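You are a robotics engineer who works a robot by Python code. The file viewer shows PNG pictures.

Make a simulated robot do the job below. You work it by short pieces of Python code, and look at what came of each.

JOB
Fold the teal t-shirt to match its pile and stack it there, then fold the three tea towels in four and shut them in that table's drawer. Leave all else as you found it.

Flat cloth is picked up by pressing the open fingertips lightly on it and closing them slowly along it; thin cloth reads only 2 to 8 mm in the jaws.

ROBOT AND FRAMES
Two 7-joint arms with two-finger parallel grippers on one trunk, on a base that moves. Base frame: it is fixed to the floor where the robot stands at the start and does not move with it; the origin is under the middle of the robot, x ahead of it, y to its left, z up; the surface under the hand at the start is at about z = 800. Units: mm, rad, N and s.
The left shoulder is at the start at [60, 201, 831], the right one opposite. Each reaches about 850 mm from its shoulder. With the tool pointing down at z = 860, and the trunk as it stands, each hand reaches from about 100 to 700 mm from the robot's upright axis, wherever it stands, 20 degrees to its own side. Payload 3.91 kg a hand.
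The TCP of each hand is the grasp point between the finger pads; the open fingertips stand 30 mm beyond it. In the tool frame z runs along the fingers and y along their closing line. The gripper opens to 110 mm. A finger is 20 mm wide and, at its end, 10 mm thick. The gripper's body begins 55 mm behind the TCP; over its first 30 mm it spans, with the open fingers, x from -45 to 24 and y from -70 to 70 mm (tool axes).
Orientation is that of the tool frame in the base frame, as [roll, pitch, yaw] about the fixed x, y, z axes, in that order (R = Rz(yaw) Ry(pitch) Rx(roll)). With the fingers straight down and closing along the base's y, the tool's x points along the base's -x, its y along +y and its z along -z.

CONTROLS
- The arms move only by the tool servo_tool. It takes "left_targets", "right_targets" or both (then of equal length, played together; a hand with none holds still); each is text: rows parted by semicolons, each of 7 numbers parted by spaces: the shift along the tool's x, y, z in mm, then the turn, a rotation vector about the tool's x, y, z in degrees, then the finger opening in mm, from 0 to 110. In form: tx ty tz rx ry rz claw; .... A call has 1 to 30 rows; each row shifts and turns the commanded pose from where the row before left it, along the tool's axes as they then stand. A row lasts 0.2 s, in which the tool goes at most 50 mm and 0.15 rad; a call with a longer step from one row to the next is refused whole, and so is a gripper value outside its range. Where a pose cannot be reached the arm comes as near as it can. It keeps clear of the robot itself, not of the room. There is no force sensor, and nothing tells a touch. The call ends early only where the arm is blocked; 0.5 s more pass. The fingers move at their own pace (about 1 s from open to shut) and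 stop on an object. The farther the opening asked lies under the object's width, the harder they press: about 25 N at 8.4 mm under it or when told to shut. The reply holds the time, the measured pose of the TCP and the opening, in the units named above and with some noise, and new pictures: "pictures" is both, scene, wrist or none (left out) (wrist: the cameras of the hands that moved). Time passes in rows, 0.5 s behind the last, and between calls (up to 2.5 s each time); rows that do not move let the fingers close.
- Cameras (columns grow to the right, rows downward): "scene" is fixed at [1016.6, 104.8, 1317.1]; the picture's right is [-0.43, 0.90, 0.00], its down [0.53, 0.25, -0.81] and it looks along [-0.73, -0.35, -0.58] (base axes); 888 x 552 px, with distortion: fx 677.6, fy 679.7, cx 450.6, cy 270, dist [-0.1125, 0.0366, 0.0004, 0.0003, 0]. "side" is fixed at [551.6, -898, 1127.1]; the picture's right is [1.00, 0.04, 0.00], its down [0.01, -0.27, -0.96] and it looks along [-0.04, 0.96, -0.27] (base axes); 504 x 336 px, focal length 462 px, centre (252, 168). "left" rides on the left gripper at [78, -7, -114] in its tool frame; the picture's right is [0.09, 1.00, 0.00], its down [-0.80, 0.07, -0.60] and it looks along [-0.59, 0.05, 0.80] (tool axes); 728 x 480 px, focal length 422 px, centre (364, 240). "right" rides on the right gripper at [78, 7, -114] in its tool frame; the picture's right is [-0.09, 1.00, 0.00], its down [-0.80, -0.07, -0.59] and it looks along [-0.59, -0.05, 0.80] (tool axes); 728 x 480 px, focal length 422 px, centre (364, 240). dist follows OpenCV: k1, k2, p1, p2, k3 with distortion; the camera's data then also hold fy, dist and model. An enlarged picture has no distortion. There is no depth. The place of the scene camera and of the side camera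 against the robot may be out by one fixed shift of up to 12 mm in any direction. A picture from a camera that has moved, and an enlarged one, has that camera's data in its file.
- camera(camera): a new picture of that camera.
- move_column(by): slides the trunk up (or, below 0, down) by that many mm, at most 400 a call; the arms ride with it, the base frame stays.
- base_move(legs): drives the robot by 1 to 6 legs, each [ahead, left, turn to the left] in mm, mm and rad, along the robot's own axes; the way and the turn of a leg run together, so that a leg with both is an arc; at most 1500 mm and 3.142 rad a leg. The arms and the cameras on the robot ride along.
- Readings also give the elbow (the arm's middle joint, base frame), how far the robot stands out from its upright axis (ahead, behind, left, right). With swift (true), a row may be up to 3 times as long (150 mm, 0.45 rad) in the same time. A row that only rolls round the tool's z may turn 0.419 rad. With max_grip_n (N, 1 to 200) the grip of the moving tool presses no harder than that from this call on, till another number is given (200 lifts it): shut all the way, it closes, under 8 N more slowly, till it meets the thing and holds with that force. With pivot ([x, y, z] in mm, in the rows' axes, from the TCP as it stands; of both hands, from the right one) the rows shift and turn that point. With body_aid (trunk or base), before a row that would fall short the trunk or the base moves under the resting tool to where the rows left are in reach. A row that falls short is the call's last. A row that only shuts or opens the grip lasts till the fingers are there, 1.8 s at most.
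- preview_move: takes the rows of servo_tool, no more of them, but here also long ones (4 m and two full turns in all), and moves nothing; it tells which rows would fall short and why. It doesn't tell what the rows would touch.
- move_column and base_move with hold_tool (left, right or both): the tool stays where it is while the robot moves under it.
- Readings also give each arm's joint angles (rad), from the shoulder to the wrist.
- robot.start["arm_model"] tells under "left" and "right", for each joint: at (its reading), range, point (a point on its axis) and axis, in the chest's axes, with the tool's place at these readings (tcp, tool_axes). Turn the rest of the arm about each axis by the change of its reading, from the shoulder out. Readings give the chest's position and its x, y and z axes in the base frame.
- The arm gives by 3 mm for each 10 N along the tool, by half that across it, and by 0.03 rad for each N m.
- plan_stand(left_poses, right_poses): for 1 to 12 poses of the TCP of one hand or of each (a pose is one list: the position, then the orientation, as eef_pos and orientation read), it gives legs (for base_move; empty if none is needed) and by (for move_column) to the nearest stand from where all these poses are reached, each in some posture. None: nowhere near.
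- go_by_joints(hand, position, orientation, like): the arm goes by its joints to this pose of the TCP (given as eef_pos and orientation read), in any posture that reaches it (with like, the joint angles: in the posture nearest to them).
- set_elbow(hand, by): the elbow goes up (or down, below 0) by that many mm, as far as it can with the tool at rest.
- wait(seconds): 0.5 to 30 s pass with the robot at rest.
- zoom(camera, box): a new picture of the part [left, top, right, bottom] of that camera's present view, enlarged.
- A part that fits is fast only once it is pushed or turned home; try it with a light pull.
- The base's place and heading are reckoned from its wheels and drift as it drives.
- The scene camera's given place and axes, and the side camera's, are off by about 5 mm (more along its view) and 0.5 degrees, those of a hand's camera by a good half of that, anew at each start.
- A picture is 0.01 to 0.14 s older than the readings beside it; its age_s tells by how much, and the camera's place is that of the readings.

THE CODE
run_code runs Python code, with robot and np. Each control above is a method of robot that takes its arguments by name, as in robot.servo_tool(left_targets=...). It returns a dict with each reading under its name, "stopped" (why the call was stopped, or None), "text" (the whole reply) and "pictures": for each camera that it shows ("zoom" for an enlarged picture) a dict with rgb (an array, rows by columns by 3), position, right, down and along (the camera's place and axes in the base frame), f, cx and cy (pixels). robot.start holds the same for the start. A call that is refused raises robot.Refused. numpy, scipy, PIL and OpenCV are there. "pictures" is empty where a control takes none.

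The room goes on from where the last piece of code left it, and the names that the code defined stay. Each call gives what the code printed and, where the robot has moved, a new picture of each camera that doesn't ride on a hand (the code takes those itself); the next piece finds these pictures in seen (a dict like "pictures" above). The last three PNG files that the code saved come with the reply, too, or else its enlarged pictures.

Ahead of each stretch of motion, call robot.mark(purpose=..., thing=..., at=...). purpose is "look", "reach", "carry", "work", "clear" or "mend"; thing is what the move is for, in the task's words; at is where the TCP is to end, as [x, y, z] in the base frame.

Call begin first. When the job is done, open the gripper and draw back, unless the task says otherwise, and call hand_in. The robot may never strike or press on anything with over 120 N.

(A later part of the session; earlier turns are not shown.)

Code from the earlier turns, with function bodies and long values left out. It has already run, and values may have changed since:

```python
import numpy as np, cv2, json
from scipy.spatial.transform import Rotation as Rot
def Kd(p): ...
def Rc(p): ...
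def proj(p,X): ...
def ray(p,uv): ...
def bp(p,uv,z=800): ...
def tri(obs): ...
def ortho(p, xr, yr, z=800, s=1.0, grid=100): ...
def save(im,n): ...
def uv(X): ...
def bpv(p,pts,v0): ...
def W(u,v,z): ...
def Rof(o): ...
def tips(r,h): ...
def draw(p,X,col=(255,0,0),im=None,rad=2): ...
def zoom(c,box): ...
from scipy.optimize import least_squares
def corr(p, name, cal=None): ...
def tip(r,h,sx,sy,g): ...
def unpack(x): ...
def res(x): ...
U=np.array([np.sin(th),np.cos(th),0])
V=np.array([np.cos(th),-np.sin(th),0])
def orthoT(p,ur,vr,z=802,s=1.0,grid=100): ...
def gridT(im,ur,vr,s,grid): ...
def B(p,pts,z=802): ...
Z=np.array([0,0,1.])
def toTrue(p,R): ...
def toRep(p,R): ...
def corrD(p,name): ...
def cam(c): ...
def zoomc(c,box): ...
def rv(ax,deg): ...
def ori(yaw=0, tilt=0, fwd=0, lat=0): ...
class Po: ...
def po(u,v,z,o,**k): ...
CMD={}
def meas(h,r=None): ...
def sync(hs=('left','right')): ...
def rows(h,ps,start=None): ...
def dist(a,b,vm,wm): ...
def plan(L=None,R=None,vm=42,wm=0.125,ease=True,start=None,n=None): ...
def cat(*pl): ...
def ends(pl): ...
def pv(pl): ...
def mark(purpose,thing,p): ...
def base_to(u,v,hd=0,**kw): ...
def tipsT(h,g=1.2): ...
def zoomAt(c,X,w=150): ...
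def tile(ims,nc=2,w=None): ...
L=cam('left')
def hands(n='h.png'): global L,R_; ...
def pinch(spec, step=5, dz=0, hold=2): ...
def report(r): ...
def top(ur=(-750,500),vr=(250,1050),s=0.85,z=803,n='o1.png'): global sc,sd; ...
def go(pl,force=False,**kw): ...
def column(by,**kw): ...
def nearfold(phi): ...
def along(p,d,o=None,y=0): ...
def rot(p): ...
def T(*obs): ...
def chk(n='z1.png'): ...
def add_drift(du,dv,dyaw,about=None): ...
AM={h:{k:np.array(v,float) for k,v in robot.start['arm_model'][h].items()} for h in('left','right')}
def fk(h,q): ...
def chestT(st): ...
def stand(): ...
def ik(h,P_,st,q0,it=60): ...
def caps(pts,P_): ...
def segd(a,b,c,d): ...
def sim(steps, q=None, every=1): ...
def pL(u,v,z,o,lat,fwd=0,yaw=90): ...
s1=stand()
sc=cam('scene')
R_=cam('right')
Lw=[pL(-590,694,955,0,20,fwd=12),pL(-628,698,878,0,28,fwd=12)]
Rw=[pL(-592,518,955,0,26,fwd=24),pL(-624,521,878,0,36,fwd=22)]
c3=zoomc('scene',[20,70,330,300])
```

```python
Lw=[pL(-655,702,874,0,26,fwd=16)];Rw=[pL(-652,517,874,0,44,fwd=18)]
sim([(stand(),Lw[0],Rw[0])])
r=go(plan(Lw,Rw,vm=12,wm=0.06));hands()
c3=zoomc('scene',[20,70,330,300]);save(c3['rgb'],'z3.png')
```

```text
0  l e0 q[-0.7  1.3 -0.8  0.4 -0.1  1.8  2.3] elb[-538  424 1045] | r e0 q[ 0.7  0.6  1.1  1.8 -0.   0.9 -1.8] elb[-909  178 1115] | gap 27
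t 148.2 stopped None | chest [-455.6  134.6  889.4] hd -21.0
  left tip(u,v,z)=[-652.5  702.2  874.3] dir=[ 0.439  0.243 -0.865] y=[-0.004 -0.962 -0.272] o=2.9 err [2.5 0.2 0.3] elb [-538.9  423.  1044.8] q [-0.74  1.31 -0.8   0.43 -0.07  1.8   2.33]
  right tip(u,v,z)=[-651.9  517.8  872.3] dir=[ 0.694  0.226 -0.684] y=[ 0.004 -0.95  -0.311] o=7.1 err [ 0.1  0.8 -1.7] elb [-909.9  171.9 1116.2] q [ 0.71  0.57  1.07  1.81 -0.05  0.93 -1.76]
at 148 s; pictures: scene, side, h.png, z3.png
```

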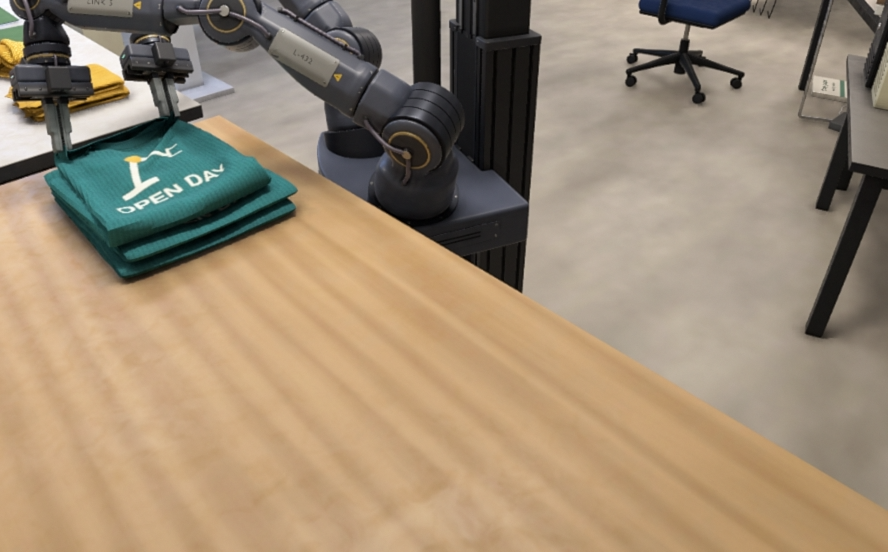

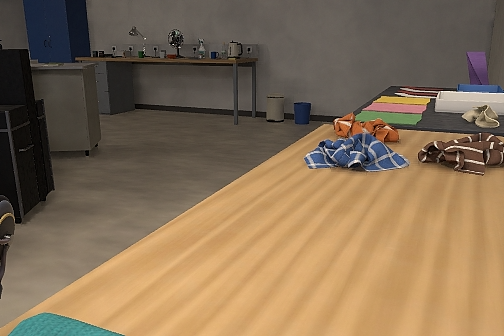

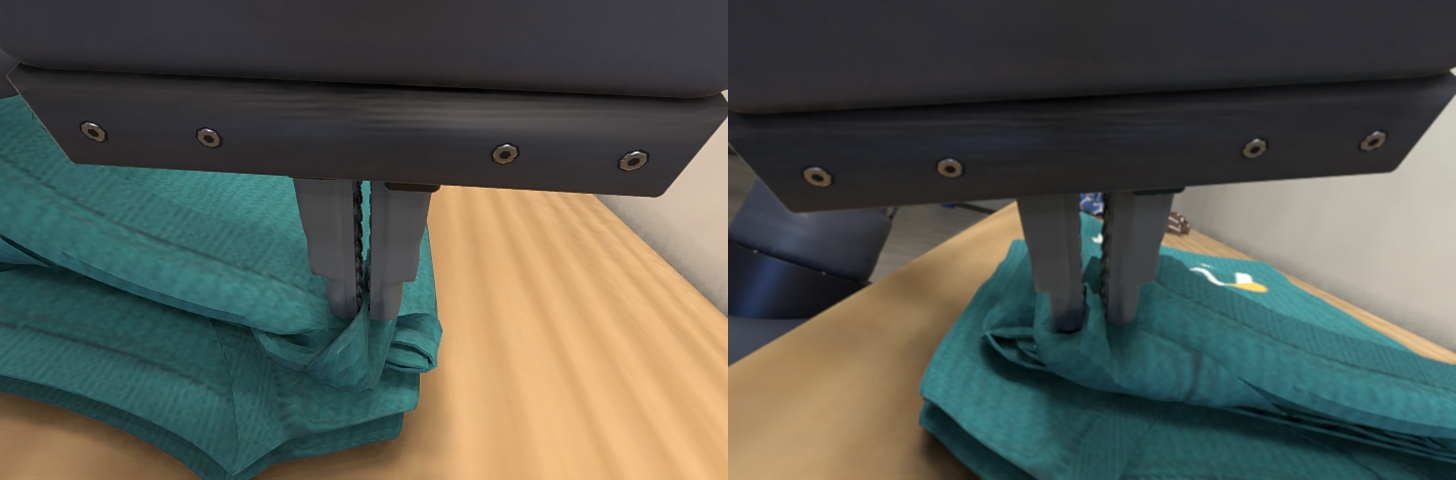

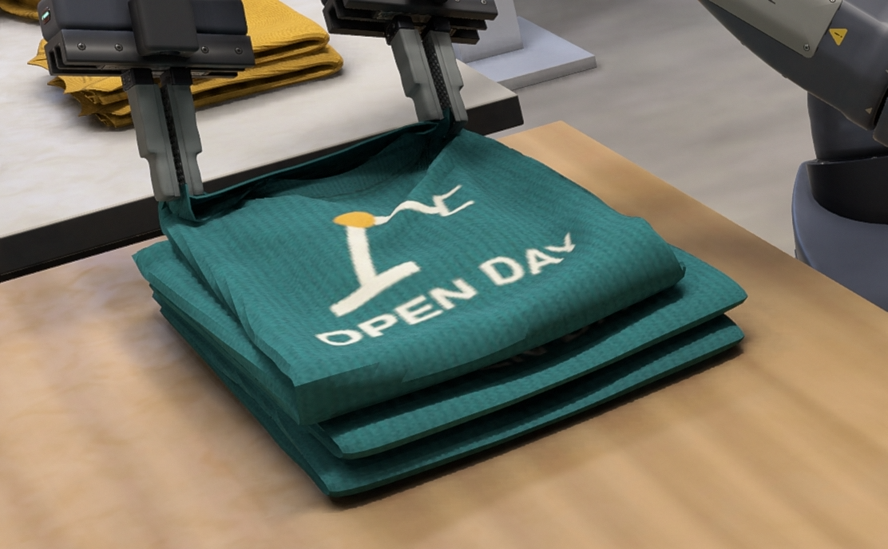

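```python
a,b_=CMD['left'],CMD['right']
p2=plan([a.mv(u=3,z=-3,v=5,o=36)],[b_.mv(u=3,z=-3,v=-5,o=36)],n=3,ease=False)
e=ends(p2)
p3=plan([pL(-660,705,905,38,20,fwd=19),pL(-650,700,950,38,10,fwd=22)],[pL(-668,508,903,38,38,fwd=20),pL(-665,490,950,38,24,fwd=22)],start=e,vm=30)
mark('clear','teal t-shirt',ends(p3)['left'])
r=go(cat(p2,p3));hands()
c3=zoomc('scene',[20,70,330,300]);save(c3['rgb'],'z3.png')
```

```text
t 150.6 stopped None | chest [-455.4  134.3  889.4] hd -21.0
  left tip(u,v,z)=[-647.8  700.5  950.9] dir=[ 0.171  0.371 -0.913] y=[ 0.002 -0.927 -0.376] o=37.8 err [2.2 0.5 0.9] elb [-490.2  374.  1138.9] q [-0.89  1.   -0.8   0.78 -0.06  1.49  2.31]
  right tip(u,v,z)=[-664.4  491.6  950.9] dir=[ 0.407  0.344 -0.846] y=[-0.    -0.926 -0.377] o=37.8 err [0.6 1.6 0.9] elb [-817.6  102.2 1191.3] q [ 0.71  0.16  1.14  1.81 -0.06  1.03 -1.6 ]
at 151 s; pictures: scene, side, h.png, z3.png
```

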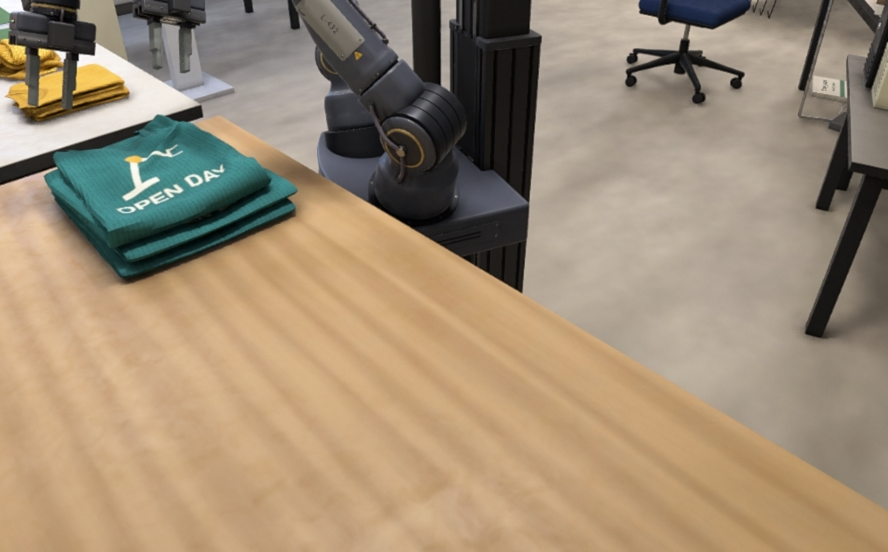

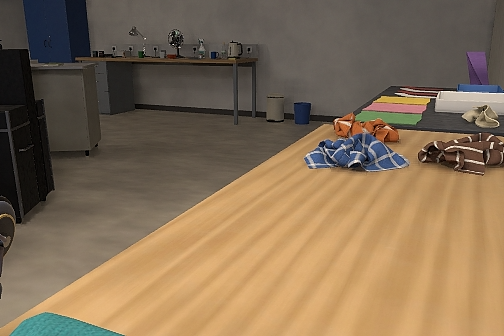

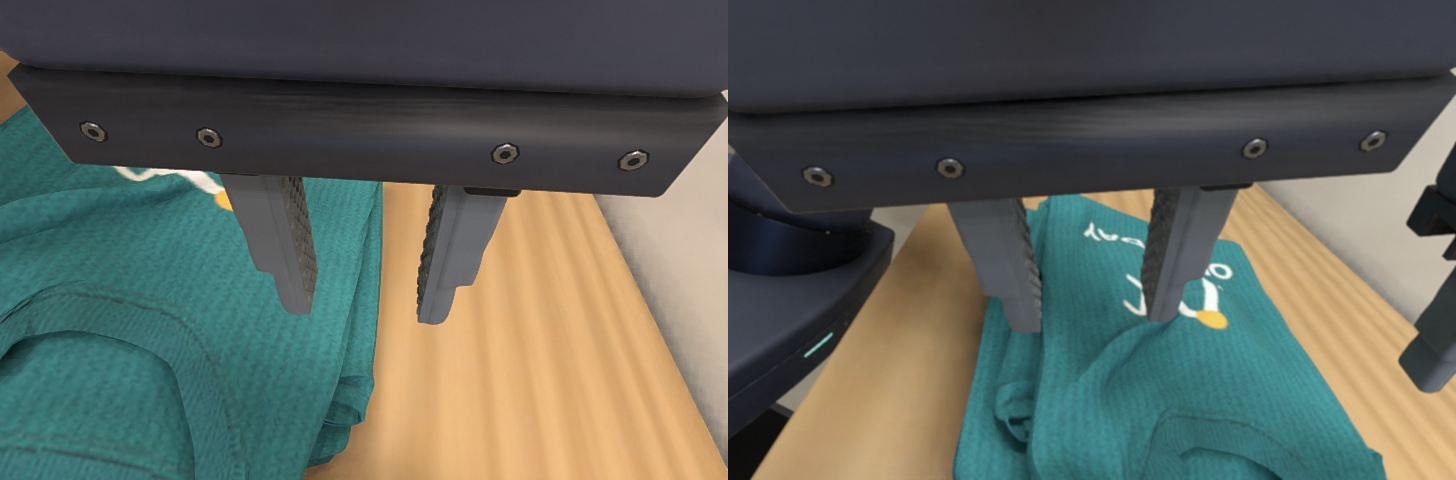

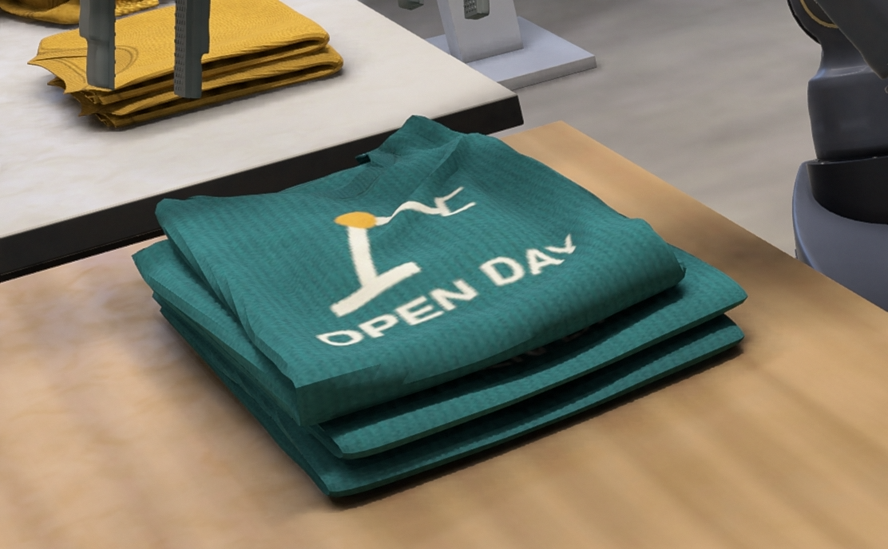

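```python
rz=zoomc('right',[140,0,520,300]);save(rz['rgb'][::-1,::-1].copy(),'z1.png')
lz=zoomc('left',[330,0,728,310]);save(lz['rgb'][::-1,::-1].copy(),'z2.png')
print('yellow dot',T((c3,(354,219)),(R_,rot((1213-728,320)))))
print('O',T((c3,(338,337)),(R_,rot((1221-728,270)))),'Y',T((c3,(568,243)),(R_,rot((1090-728,230)))))
print('far fold corner',T((c3,(294,386)),(R_,rot((1242-728,243)))),'near fold corner',T((c3,(648,222)),(R_,rot((1052-728,196)))))
print(B(c3,[(157,206),(412,116),(362,157)],868),B(c3,[(133,255)],842))
```

```text
yellow dot (array([-538.1,  633.2,  873.7]), np.float64(1.0))
O (array([-418.6,  695.4,  860.4]), np.float64(0.6)) Y (array([-425.4,  541. ,  866.3]), np.float64(2.1))
far fold corner (array([-357.8,  740.9,  874. ]), np.float64(1.4)) near fold corner (array([-396.2,  498. ,  877.3]), np.float64(1.5))
[[-661.7  718.4  868. ]
 [-694.7  527.6  868. ]
 [-646.3  585.5  868. ]] [[-656.9  743.6  842. ]]
at 151 s; pictures: z1.png, z2.png
```

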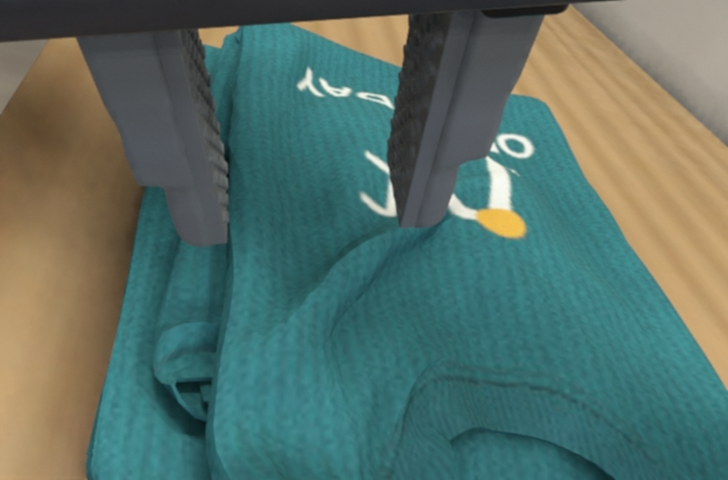

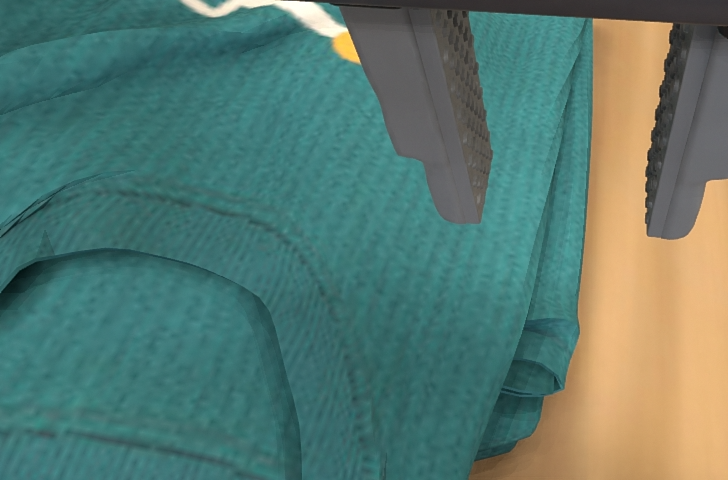

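```python
def up2(p,n,f=2): save(cv2.resize(p['rgb'],None,fx=f,fy=f,interpolation=cv2.INTER_CUBIC),n)
tb1=zoomc('side',[298,105,418,185]);up2(tb1,'z1.png')
tb2=zoomc('side',[404,120,504,187]);up2(tb2,'z2.png')
cz=zoomc('scene',[300,0,560,300]);save(cz['rgb'],'z3.png')
```

```text
at 151 s; pictures: z1.png, z2.png, z3.png
```

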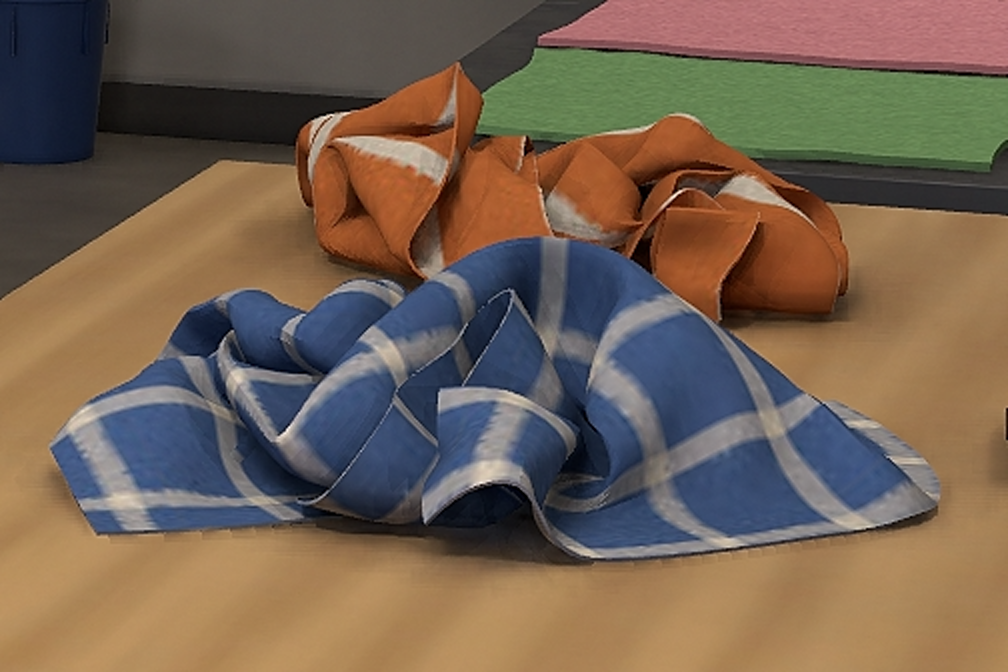

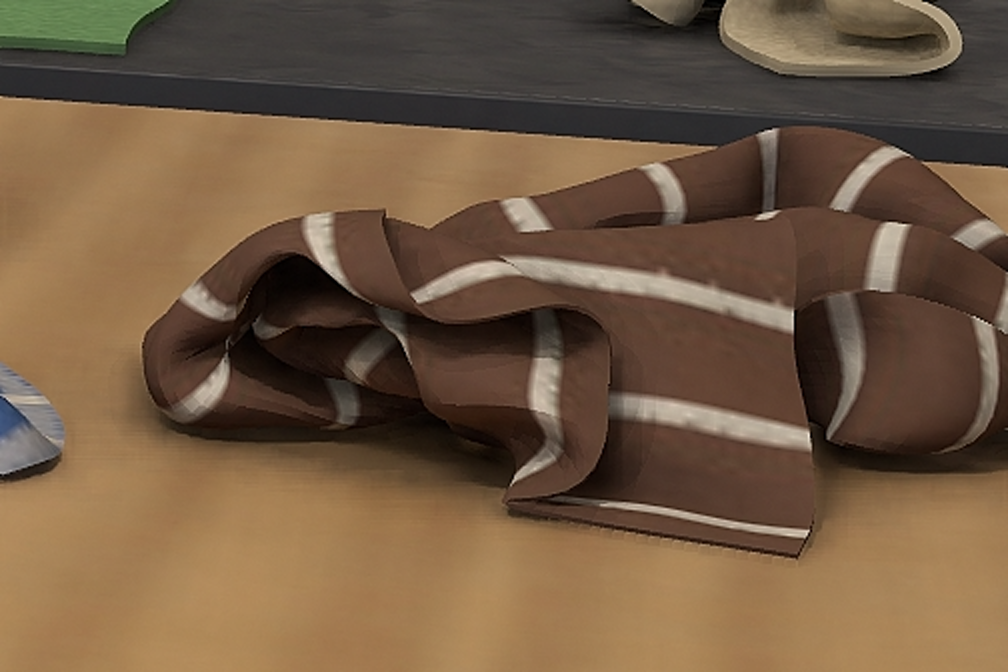

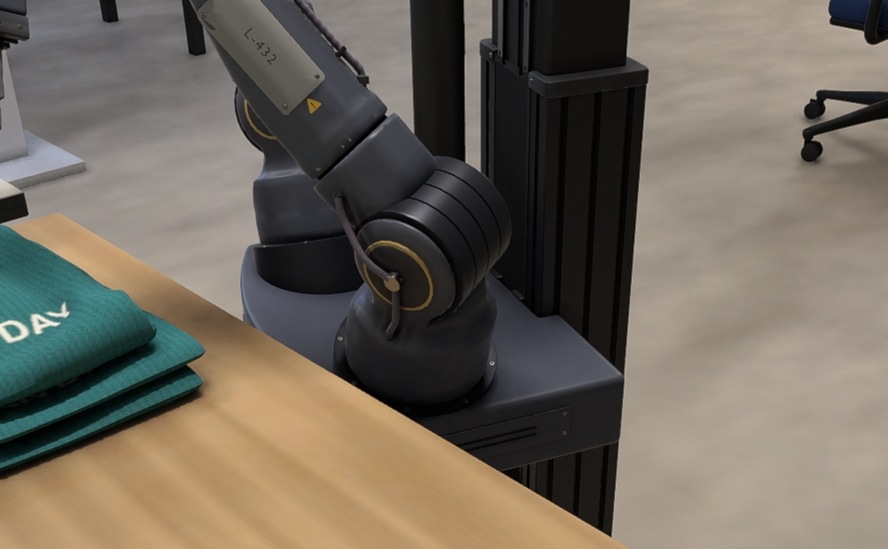

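```python
mark('reach','blue tea towel',po(500,560,830,40))
r=column(250)
r=base_to(330,110,12)
print([l for l in r['text'].split('\n') if l.split(':')[0] not in robot.start], r['stands out'],r['trunk travel left (down, up)'])
hands()
```

```text
t 153.0 stopped the arm was blocked (the scanner: something stands in the trunk's way); the commanded pose is now the measured one | chest [-454.7  134.6  927.8] hd -21.0
  left tip(u,v,z)=[-648.7  700.6  990.2] dir=[ 0.171  0.371 -0.913] y=[ 0.002 -0.927 -0.376] o=37.8 err [0. 0. 0.] elb [-491.5  373.9 1175.6] q [-0.89  1.01 -0.81  0.77 -0.05  1.49  2.3 ]
  right tip(u,v,z)=[-664.2  490.7  990.8] dir=[ 0.407  0.344 -0.846] y=[-0.    -0.926 -0.377] o=37.8 err [0. 0. 0.] elb [-823.8  100.7 1230.5] q [ 0.73  0.17  1.17  1.81 -0.07  1.03 -1.6 ]
leg [-83.13  791.318   0.566]
t 157.5 stopped None | chest [353.2 120.3 928.7] hd 10.6
  left tip(u,v,z)=[481.5 705.8 990.8] dir=[ 0.34   0.226 -0.913] y=[-0.482 -0.792 -0.376] o=37.8 err [0. 0. 0.] elb [ 446.8  347.2 1173.8] q [-0.89  1.01 -0.81  0.77 -0.05  1.49  2.3 ]
  right tip(u,v,z)=[360.2 534.8 990. ] dir=[ 0.527  0.081 -0.846] y=[-0.483 -0.791 -0.376] o=37.8 err [0. 0. 0.] elb [  26.3  285.9 1227.7] q [ 0.73  0.17  1.17  1.81 -0.07  1.03 -1.6 ]
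[] [634.0, 287.0, 297.0, 429.0] [-373.0, 217.0]
at 157 s; pictures: scene, side, h.png
```

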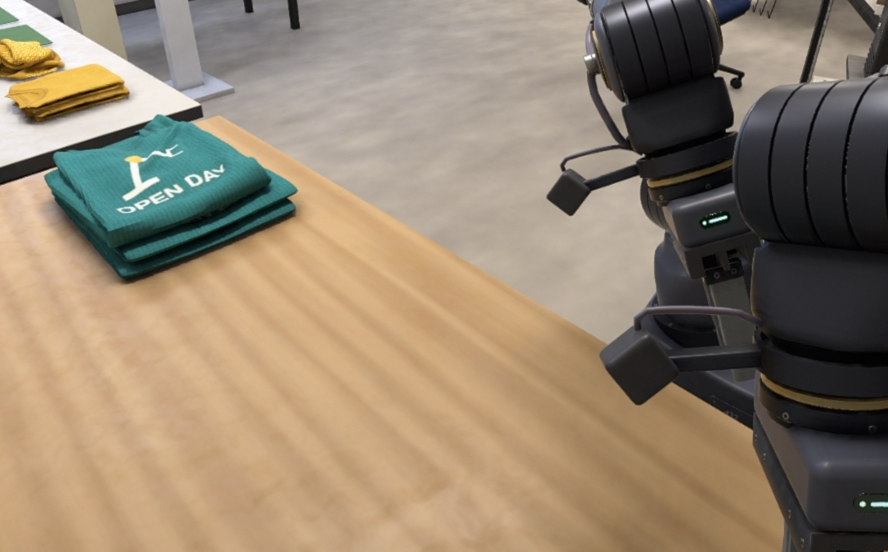

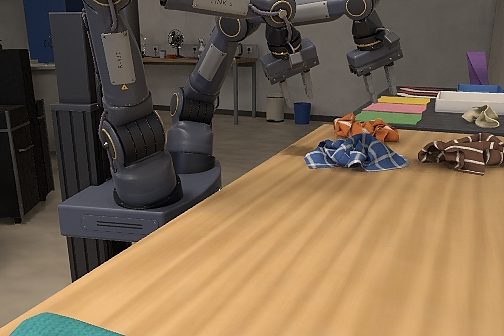

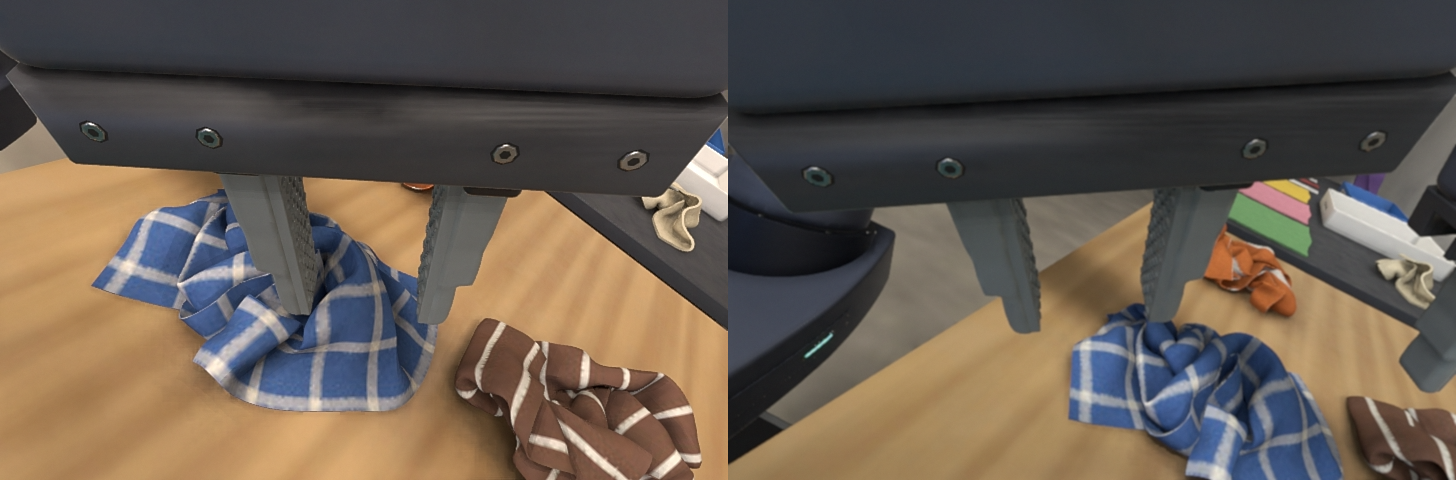

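```python
_col,_base=column,base_to
def column(by,**kw):
    r=_col(by,**kw)
    if r['stopped']: raise RuntimeError('column stopped')
    return r
def base_to(*a,**kw):
    r=_base(*a,**kw)
    if r['stopped']: raise RuntimeError('base stopped')
    return r
def flip(p):
    q=dict(p);H,Wd=p['rgb'].shape[:2];q['rgb']=np.ascontiguousarray(p['rgb'][::-1,::-1]);q['right']=-np.array(p['right']);q['down']=-np.array(p['down']);q['cx']=Wd-1-p['cx'];q['cy']=H-1-p['cy'];return q
def scale(p,f):
    q=dict(p);q['rgb']=cv2.resize(p['rgb'],None,fx=f,fy=f,interpolation=cv2.INTER_CUBIC);q['f']=p['f']*f;q['cx']=(p['cx']+.5)*f-.5;q['cy']=(p['cy']+.5)*f-.5
    if 'fy' in p: q['fy']=p['fy']*f
    return q
def hz(h,box,f=1.5):
    # box in the turned (upright) hand picture
    x0,y0,x1,y1=box
    return scale(flip(zoomc(h,[728-x1,480-y1,728-x0,480-y0])),f)
def sz(c,box,f=1): return scale(zoomc(c,box),f)
def show(*ps):
    for i,p in enumerate(ps): save(p['rgb'],'z%d.png'%(i+1))
A_=hz('left',[80,170,460,425]);B_=hz('right',[325,290,625,480]);show(A_,B_)
tb1=scale(tb1,2);tb2=scale(tb2,2)
```

```text
at 157 s; pictures: z1.png, z2.png
```

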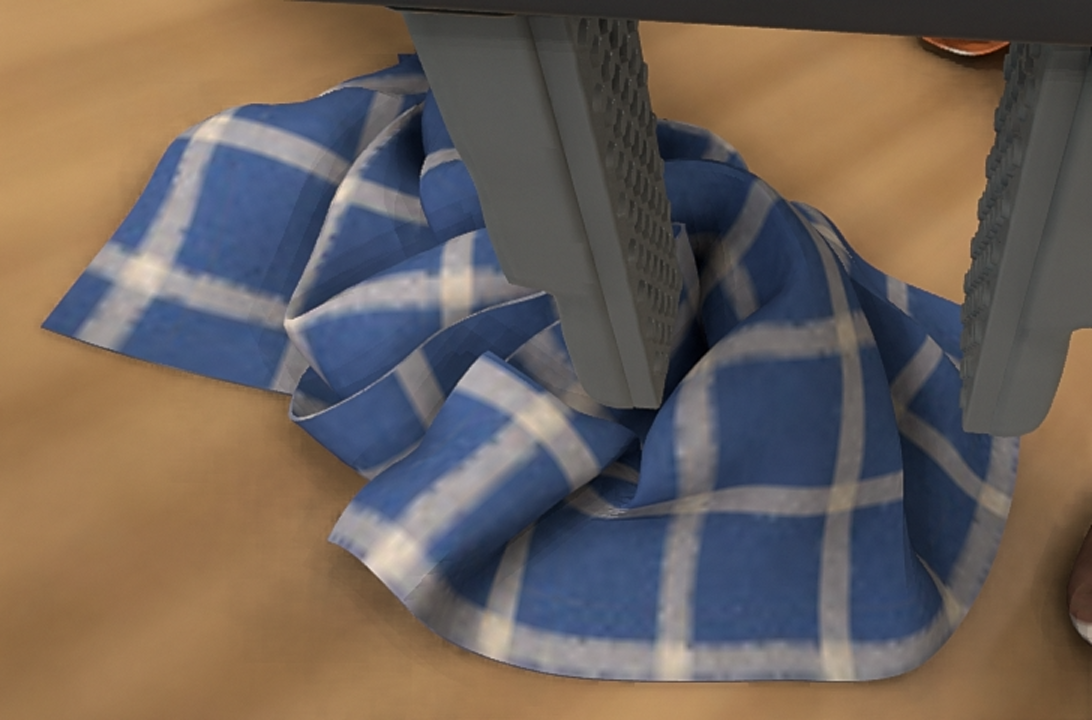

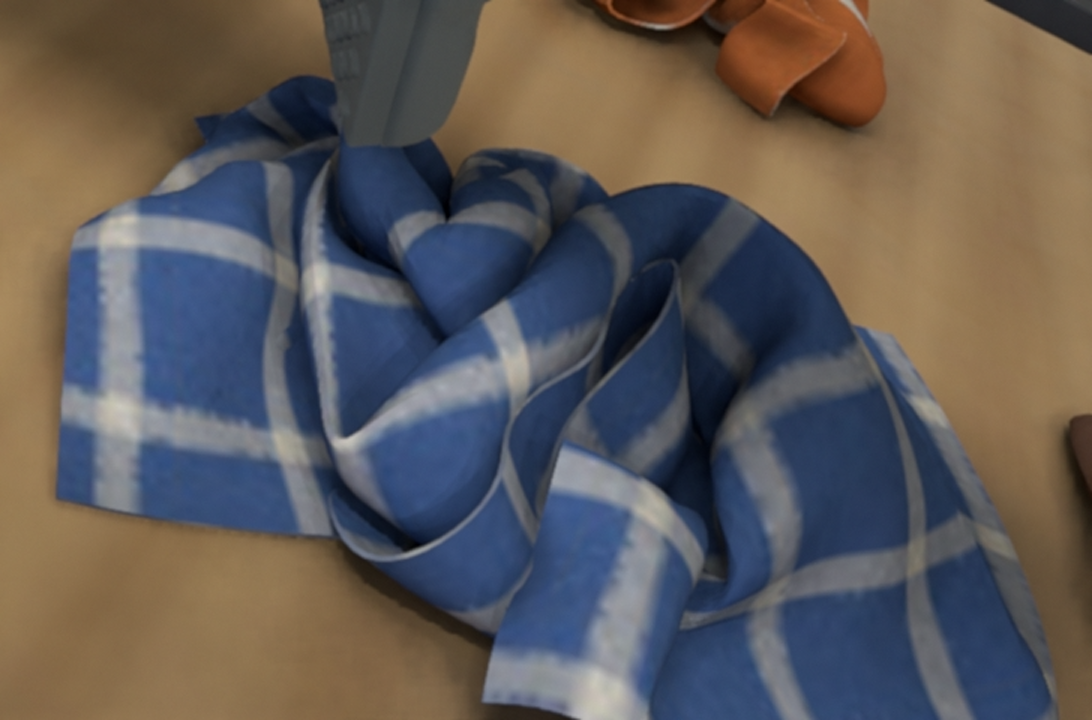

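```python
F={'C1':[(42,326),(57,498),(95,533)],'C2':[(330,538),(484,701),(425,523)],'e2':[(487,352),(566,444),(440,390)],'x1':[(145,272),(118,418),(128,497)],'x2':[(215,135),(120,228),(78,425)],
   'x3':[(397,548),(605,690),(490,472)],'x4':[(541,415),(648,500),(510,400)],'x5':[(457,283),(511,368),(380,345)],'x6':[(848,330),(868,365),(690,305)],'x7':[(838,493),(915,555),(765,420)],'x8':[(685,503),(762,592),(652,470)]}
for k,(a,b,c) in F.items(): print(k,T((A_,a),(B_,b)),T((A_,a),(B_,b),(tb1,c)))
print('table edge',B(R_,[rot((0,447)),rot((300,280)),rot((420,207))],800),B(L,[rot((0,175)),rot((66,158))],800))
```

```text
C1 (array([483.7, 525.2, 791.8]), np.float64(2.1)) (array([480.7, 521.6, 796.7]), np.float64(30.6))
C2 (array([495.7, 627.3, 803.3]), np.float64(2.3)) (array([490.6, 622.3, 810.1]), np.float64(34.9))
e2 (array([547.6, 620.9, 834.6]), np.float64(2.3)) (array([542.1, 615.5, 839.6]), np.float64(37.3))
x1 (array([512.9, 526. , 794.6]), np.float64(3.2)) (array([508.7, 523.2, 801.1]), np.float64(28.2))
x2 (array([553.1, 500. , 809.9]), np.float64(5.0)) (array([551.2, 495. , 812.3]), np.float64(31.5))
x3 (array([498. , 645.7, 823.1]), np.float64(1.3)) (array([493.4, 640.3, 828.1]), np.float64(35.4))
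x4 (array([547.1, 643.4, 833.1]), np.float64(2.1)) (array([540.4, 637.6, 839.3]), np.float64(37.9))
x5 (array([552.4, 601.7, 841.6]), np.float64(2.3)) (array([544.4, 596.5, 849.9]), np.float64(39.8))
x6 (array([631.2, 687.6, 848.6]), np.float64(4.9)) (array([616.6, 679.9, 858.7]), np.float64(38.8))
x7 (array([605.6, 716.9, 820.2]), np.float64(1.3)) (array([593. , 708.4, 830. ]), np.float64(39.3))
x8 (array([575.8, 684.7, 806. ]), np.float64(1.1)) (array([565.8, 677.9, 815.6]), np.float64(36.6))
table edge [[ 315.1  377.6  800. ]
 [ 608.1  395.2  800. ]
 [1037.4  407.6  800. ]] [[487.9 397.  800. ]
 [539.5 397.1 800. ]]
at 157 s; pictures: none, as the robot has not moved
```

```python
_corrD=corrD
def corrD(p,name):
    q=_corrD(p,name);q['cam']=name;return q
for p_,n_ in((A_,'left'),(B_,'right'),(tb1,'side'),(tb2,'side')): p_['cam']=n_
FL=scale(zoomAt('side',tipsT('left'),84),2);FR=scale(zoomAt('side',tipsT('right'),84),2)
save(tile([draw(FL,tipsT('left'),rad=3),draw(FR,tipsT('right'),rad=3)]),'z1.png')
E1=hz('right',[0,170,728,480],1.5);E2=hz('left',[400,150,728,480],1.5)
save(E1['rgb'],'z2.png');save(E2['rgb'],'z3.png')
print(tipsT('left')@np.array([U,V,Z]).T)
```

```text
[[498.8136225  716.31755846 999.89498197]
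 [483.46786343 727.09859601 996.84918024]
 [479.45250598 684.49075272 984.78731491]
 [464.10674692 695.27179027 981.74151318]]
at 157 s; pictures: z2.png, z3.png
```

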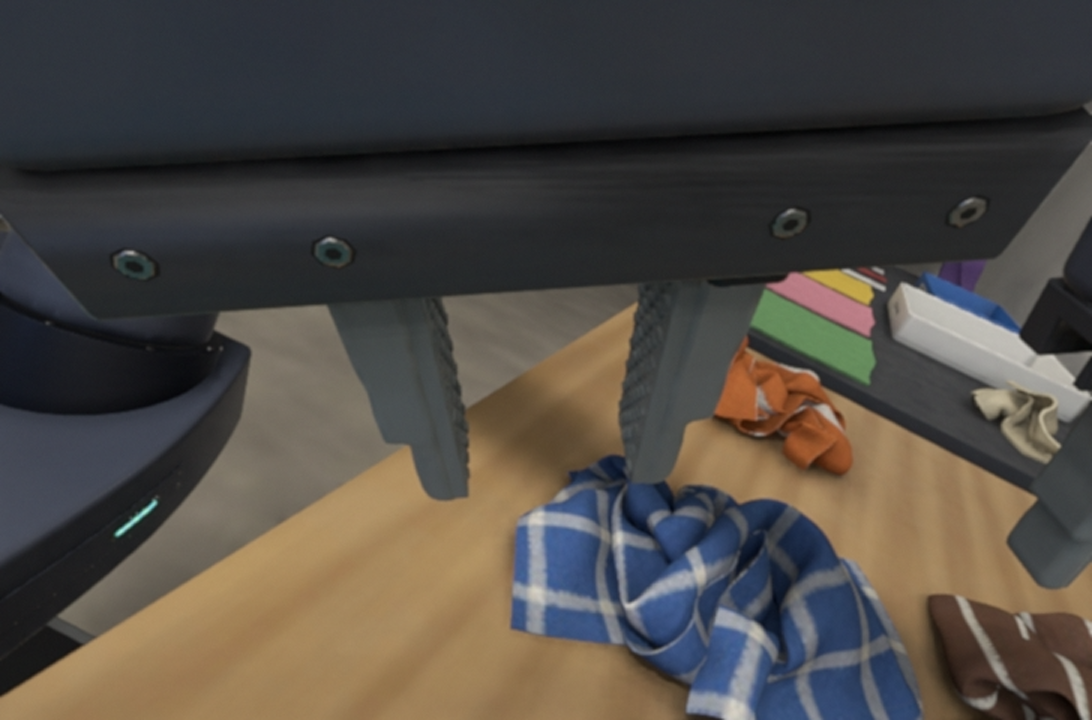

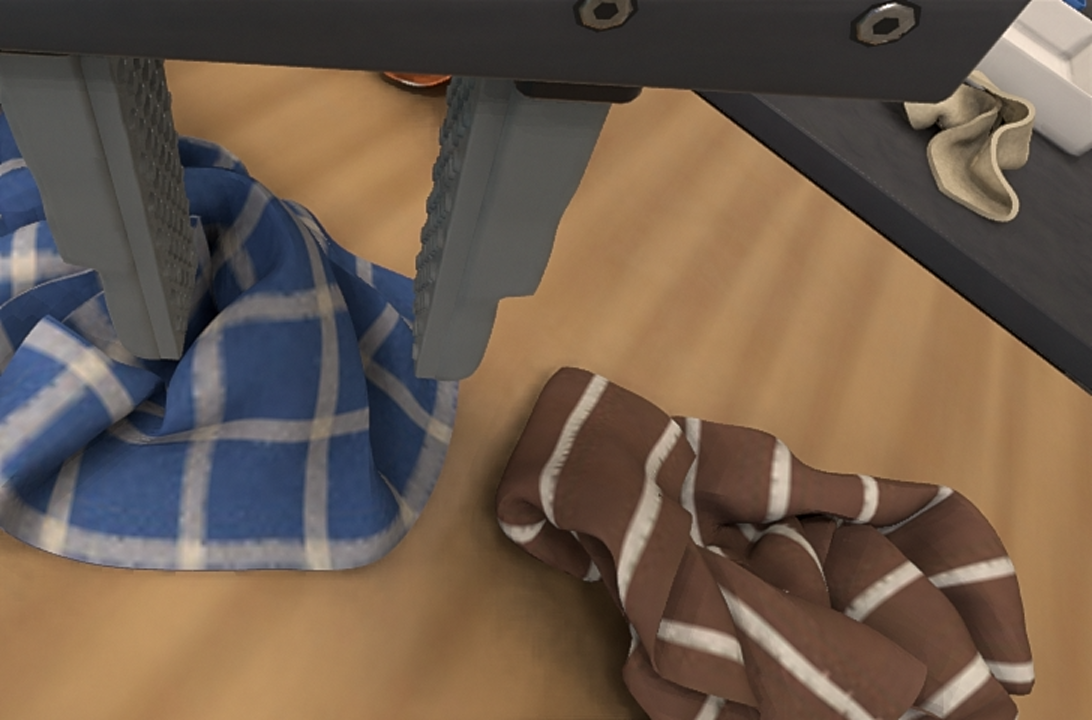

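```python
def fit_drift(LMs,edge=(),fing=(),apply=True,pics=(),sig=(15,15,0.03)):
    c=W(*stand()[:2],0)
    def D(x): return rv(Z,np.degrees(x[2])+1e-12),x[0]*U+x[1]*V
    hp=[];[hp.append(p) for lm in LMs for p,_ in lm['o'] if p['cam'] in AM and not any(p is q for q in hp)];[hp.append(p) for p,_ in edge if not any(p is q for q in hp)]
    hs=sorted({p['cam'] for p in hp});nx=3+3*len(hs)
    def mv(p,x):
        if p['cam'] not in AM: return p
        R,t=D(x);i=hs.index(p['cam']) if p['cam'] in hs else None
        e=np.eye(3) if i is None else Rot.from_rotvec(x[3+3*i:6+3*i]).as_matrix()
        q=dict(p);q['position']=R@(p['position']-c)+c+t
        for k in('right','down','along'): q[k]=R@e@p[k]
        return q
    X0=[tri(lm['o'])[0] for lm in LMs]
    def res(x):
        r=list(x[:3]/np.array(sig))+list(x[3:nx]/0.004);X=x[nx:].reshape(-1,3);R,t=D(x)
        for lm,Y in zip(LMs,X):
            for p,u in lm['o']:
                q=mv(p,x);r+=list((proj(q,Y)[0]-u)*np.linalg.norm(Y-q['position'])/q['f']/1.5)
            if 'z' in lm: r.append((Y[2]-lm['z'])/1.0)
        for p,u in edge:
            q=mv(p,x);d=ray(q,[u])[0];o=q['position'];Y=o+d*(799.5-o[2])/d[2];r.append((Y@V-378)/2)
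        for p,Y,u in fing:
            Y=R@(Y-c)+c+t;r+=list((proj(p,Y)[0]-u)*np.linalg.norm(Y-p['position'])/p['f']/1.0)
        return np.array(r)
    s=least_squares(res,np.r_[np.zeros(nx),np.ravel(X0)],x_scale='jac');x=s.x
    print('drift',np.round(x[:2],1),round(np.degrees(x[2]),2),'deg; cam rot',np.round(np.degrees(x[3:nx]),2),'rms',round(np.sqrt(np.mean(s.fun**2)),2))
    for lm,Y in zip(LMs,x[nx:].reshape(-1,3)): print(' ',lm.get('n'),uv(Y)[0])
    if apply:
        for p in list(hp)+[q for q in pics if not any(q is z for z in hp)]: p.update(mv(p,x))
        add_drift(x[0],x[1],x[2],about=c)
    return x
LMs=[dict(n=k,o=[(A_,a),(B_,b),(tb1,c)]) for k,(a,b,c) in F.items()];LMs[0]['z']=801.5
x=fit_drift(LMs,edge=[(E1,(2,697)),(E1,(200,577)),(E1,(405,447)),(E1,(632,306))],pics=[E2])
print(stand(),meas('left'),meas('right'))
save(tile([draw(FL,tipsT('left'),rad=3),draw(FR,tipsT('right'),rad=3)])[::2,::2].copy(),'z1.png')
```

```text
drift [ -9.7 -13.5] 1.07 deg; cam rot [-0.21  0.33  0.24  0.11 -0.3  -0.13] rms 0.54
  C1 [475.9 512.8 801.1]
  C2 [490.4 611.6 810.7]
  e2 [541.6 604.2 840.4]
  x1 [503.8 513.9 804.8]
  x2 [543.7 486.2 817.1]
  x3 [494.1 629.5 828.3]
  x4 [541.3 626.1 839.3]
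  x5 [543.  585.4 851.1]
  x6 [621.7 667.6 856.4]
  x7 [598.9 696.8 827.1]
  x8 [569.3 666.1 813.9]
(np.float64(343.5), np.float64(106.7), np.float64(12.034232835119436), np.float64(928.7)) tip(u,v,z)=[482.7 689.8 990.8] dir=[ 0.344  0.22  -0.913] y=[-0.496 -0.783 -0.376] o=37.8 tip(u,v,z)=[358.2 521.1 990. ] dir=[ 0.528  0.071 -0.846] y=[-0.497 -0.782 -0.376] o=37.8
at 157 s; pictures: z1.png
```

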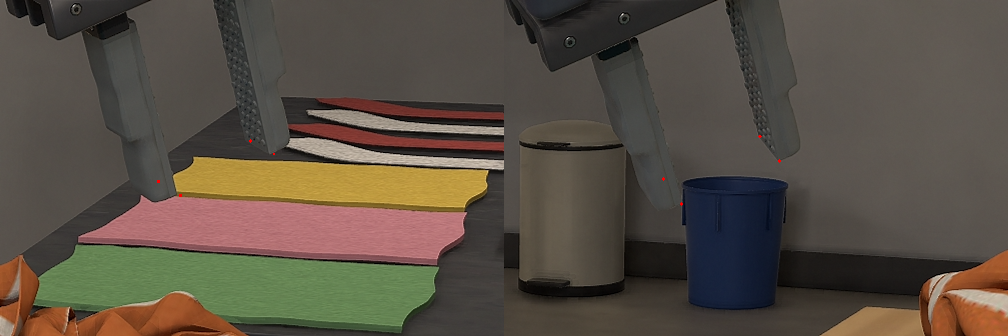

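```python
def simpl(pl,every=3,st=None):
    n=len(next(iter(pl.values())));st=st or stand()
    return sim([(st,pl.get('left',[CMD['left']]*n)[i],pl.get('right',[CMD['right']]*n)[i]) for i in range(n)],every=every)
gR=po(496,630,809,46,yaw=94)
pl=plan([po(590,600,990,34,yaw=75,tilt=5),po(610,500,950,32,yaw=40),po(600,470,930,32,yaw=27)],[po(360,560,965,42,yaw=112,tilt=20),po(430,615,905,46,yaw=100,tilt=8),gR.mv(z=50)])
simpl(pl)
```

```text
0  l e0 q[-0.9  1.  -0.8  0.8 -0.   1.5  2.2] elb[ 455  326 1179] | r e0 q[ 0.7  0.2  1.2  1.8 -0.1  1.1 -1.5] elb[  20  287 1226] | gap 56
3  l e0 q[-0.8  0.8 -0.7  1.  -0.1  1.4  1.8] elb[ 505  306 1208] | r e0 q[ 0.5  0.3  1.1  1.7 -0.3  1.2 -1.3] elb[  23  331 1212] | gap 69
6  l e0 q[-0.7  0.7 -0.6  1.1 -0.1  1.5  1.4] elb[ 546  289 1222] | r e0 q[ 0.4  0.5  1.   1.5 -0.4  1.3 -1.2] elb[  38  374 1196] | gap 81
9  l e0 q[-0.7  0.5 -0.6  1.3 -0.1  1.5  1.1] elb[ 579  250 1240] | r e0 q[ 0.2  0.6  0.8  1.4 -0.5  1.4 -1. ] elb[  65  407 1184] | gap 121
12  l e0 q[-0.7  0.3 -0.5  1.6 -0.2  1.4  0.7] elb[ 613  199 1252] | r e0 q[-0.   0.8  0.7  1.3 -0.6  1.4 -0.8] elb[ 128  449 1161] | gap 113
15  l e0 q[-0.7  0.3 -0.5  1.7 -0.2  1.3  0.6] elb[ 627  172 1254] | r e0 q[-0.3  1.   0.6  1.  -0.8  1.5 -0.6] elb[ 226  475 1122] | gap 65
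at 157 s; pictures: none, as the robot has not moved
```

```python
def hands(n='h.png'):
    global L,R_
    L=flip(cam('left'));R_=flip(cam('right'));save(tile([L['rgb'],R_['rgb']]),n)
mark('reach','blue tea towel',gR)
r=go(pl);hands()
```

```text
t 161.7 stopped None | chest [343.9 106.9 928.2] hd 10.6
  left tip(u,v,z)=[601.7 469.  929.1] dir=[-0.002  0.003 -1.   ] y=[ 0.89  -0.456 -0.004] o=33.3 err [ 1.7 -1.  -0.9] elb [ 635.5  191.9 1252. ] q [-0.68  0.24 -0.46  1.74 -0.25  1.28  0.57]
  right tip(u,v,z)=[494.5 629.9 857. ] dir=[-0.006 -0.001 -1.   ] y=[-0.066 -0.998  0.002] o=45.8 err [-1.5 -0.1 -2. ] elb [ 223.8  489.4 1124.8] q [-0.27  1.01  0.56  1.03 -0.74  1.48 -0.6 ]
at 162 s; pictures: scene, side, h.png
```

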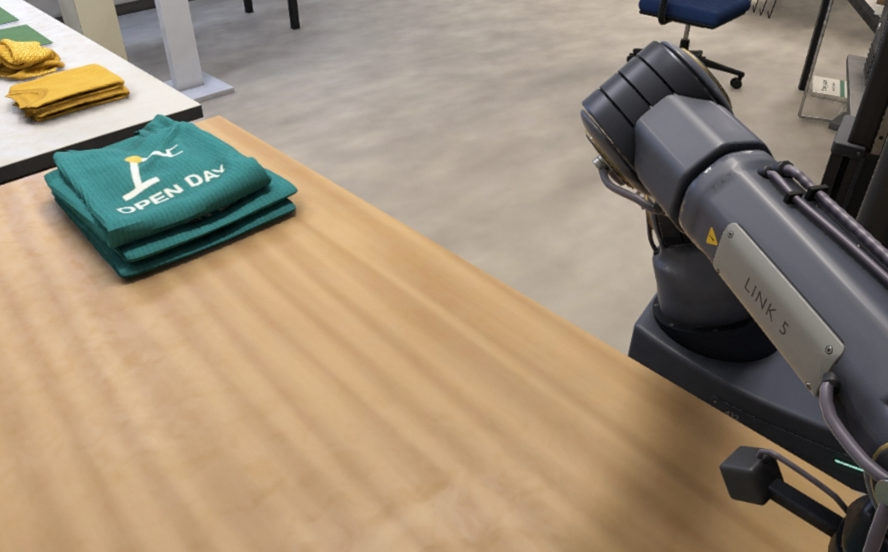

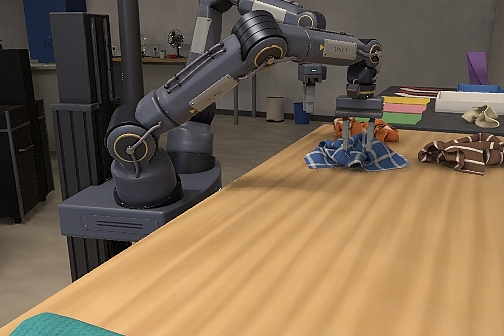

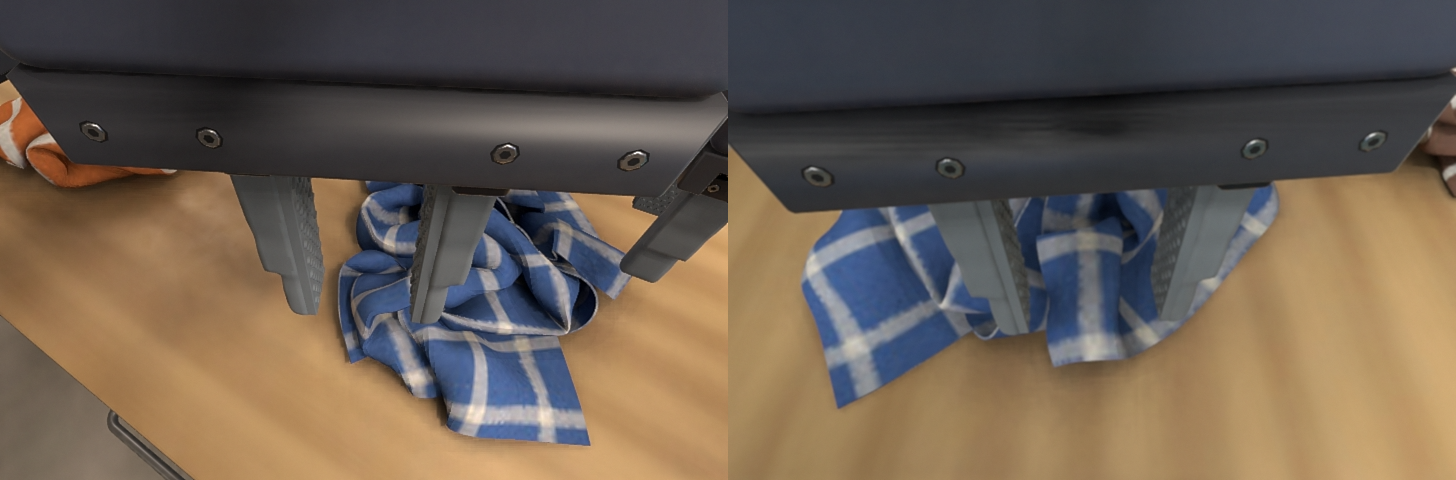

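```python
print(T((R_,(1052-728,366)),(L,(613,298)),(tb1,(425,523))),T((L,(591,445)),(R_,(838-728,408))))
gR=po(501,630,810,46,yaw=94)
p1=plan(None,[gR],vm=22)
p2={'right':[gR.mv(o=o) for o in (36,26,16,6,0,0)]}
r=go(cat(p1,p2));hands()
```

```text
(array([488. , 611.6, 812.8]), np.float64(4.9)) (array([473.9, 513.9, 805.1]), np.float64(2.2))
t 165.2 stopped None | chest [343.9 107.  928.3] hd 10.6
  left tip(u,v,z)=[601.7 469.  929.1] dir=[-0.002  0.003 -1.   ] y=[ 0.89  -0.456 -0.004] o=33.3 err [ 1.7 -1.  -0.9] elb [ 635.5  191.9 1252. ] q [-0.68  0.24 -0.46  1.74 -0.25  1.28  0.57]
  right tip(u,v,z)=[500.  629.  809.6] dir=[-0.004 -0.    -1.   ] y=[-0.066 -0.998  0.   ] o=2.3 err [-1.  -1.  -0.4] elb [ 227.9  498.8 1106.9] q [-0.24  1.06  0.56  1.1  -0.79  1.38 -0.55]
at 165 s; pictures: scene, side, h.png
```

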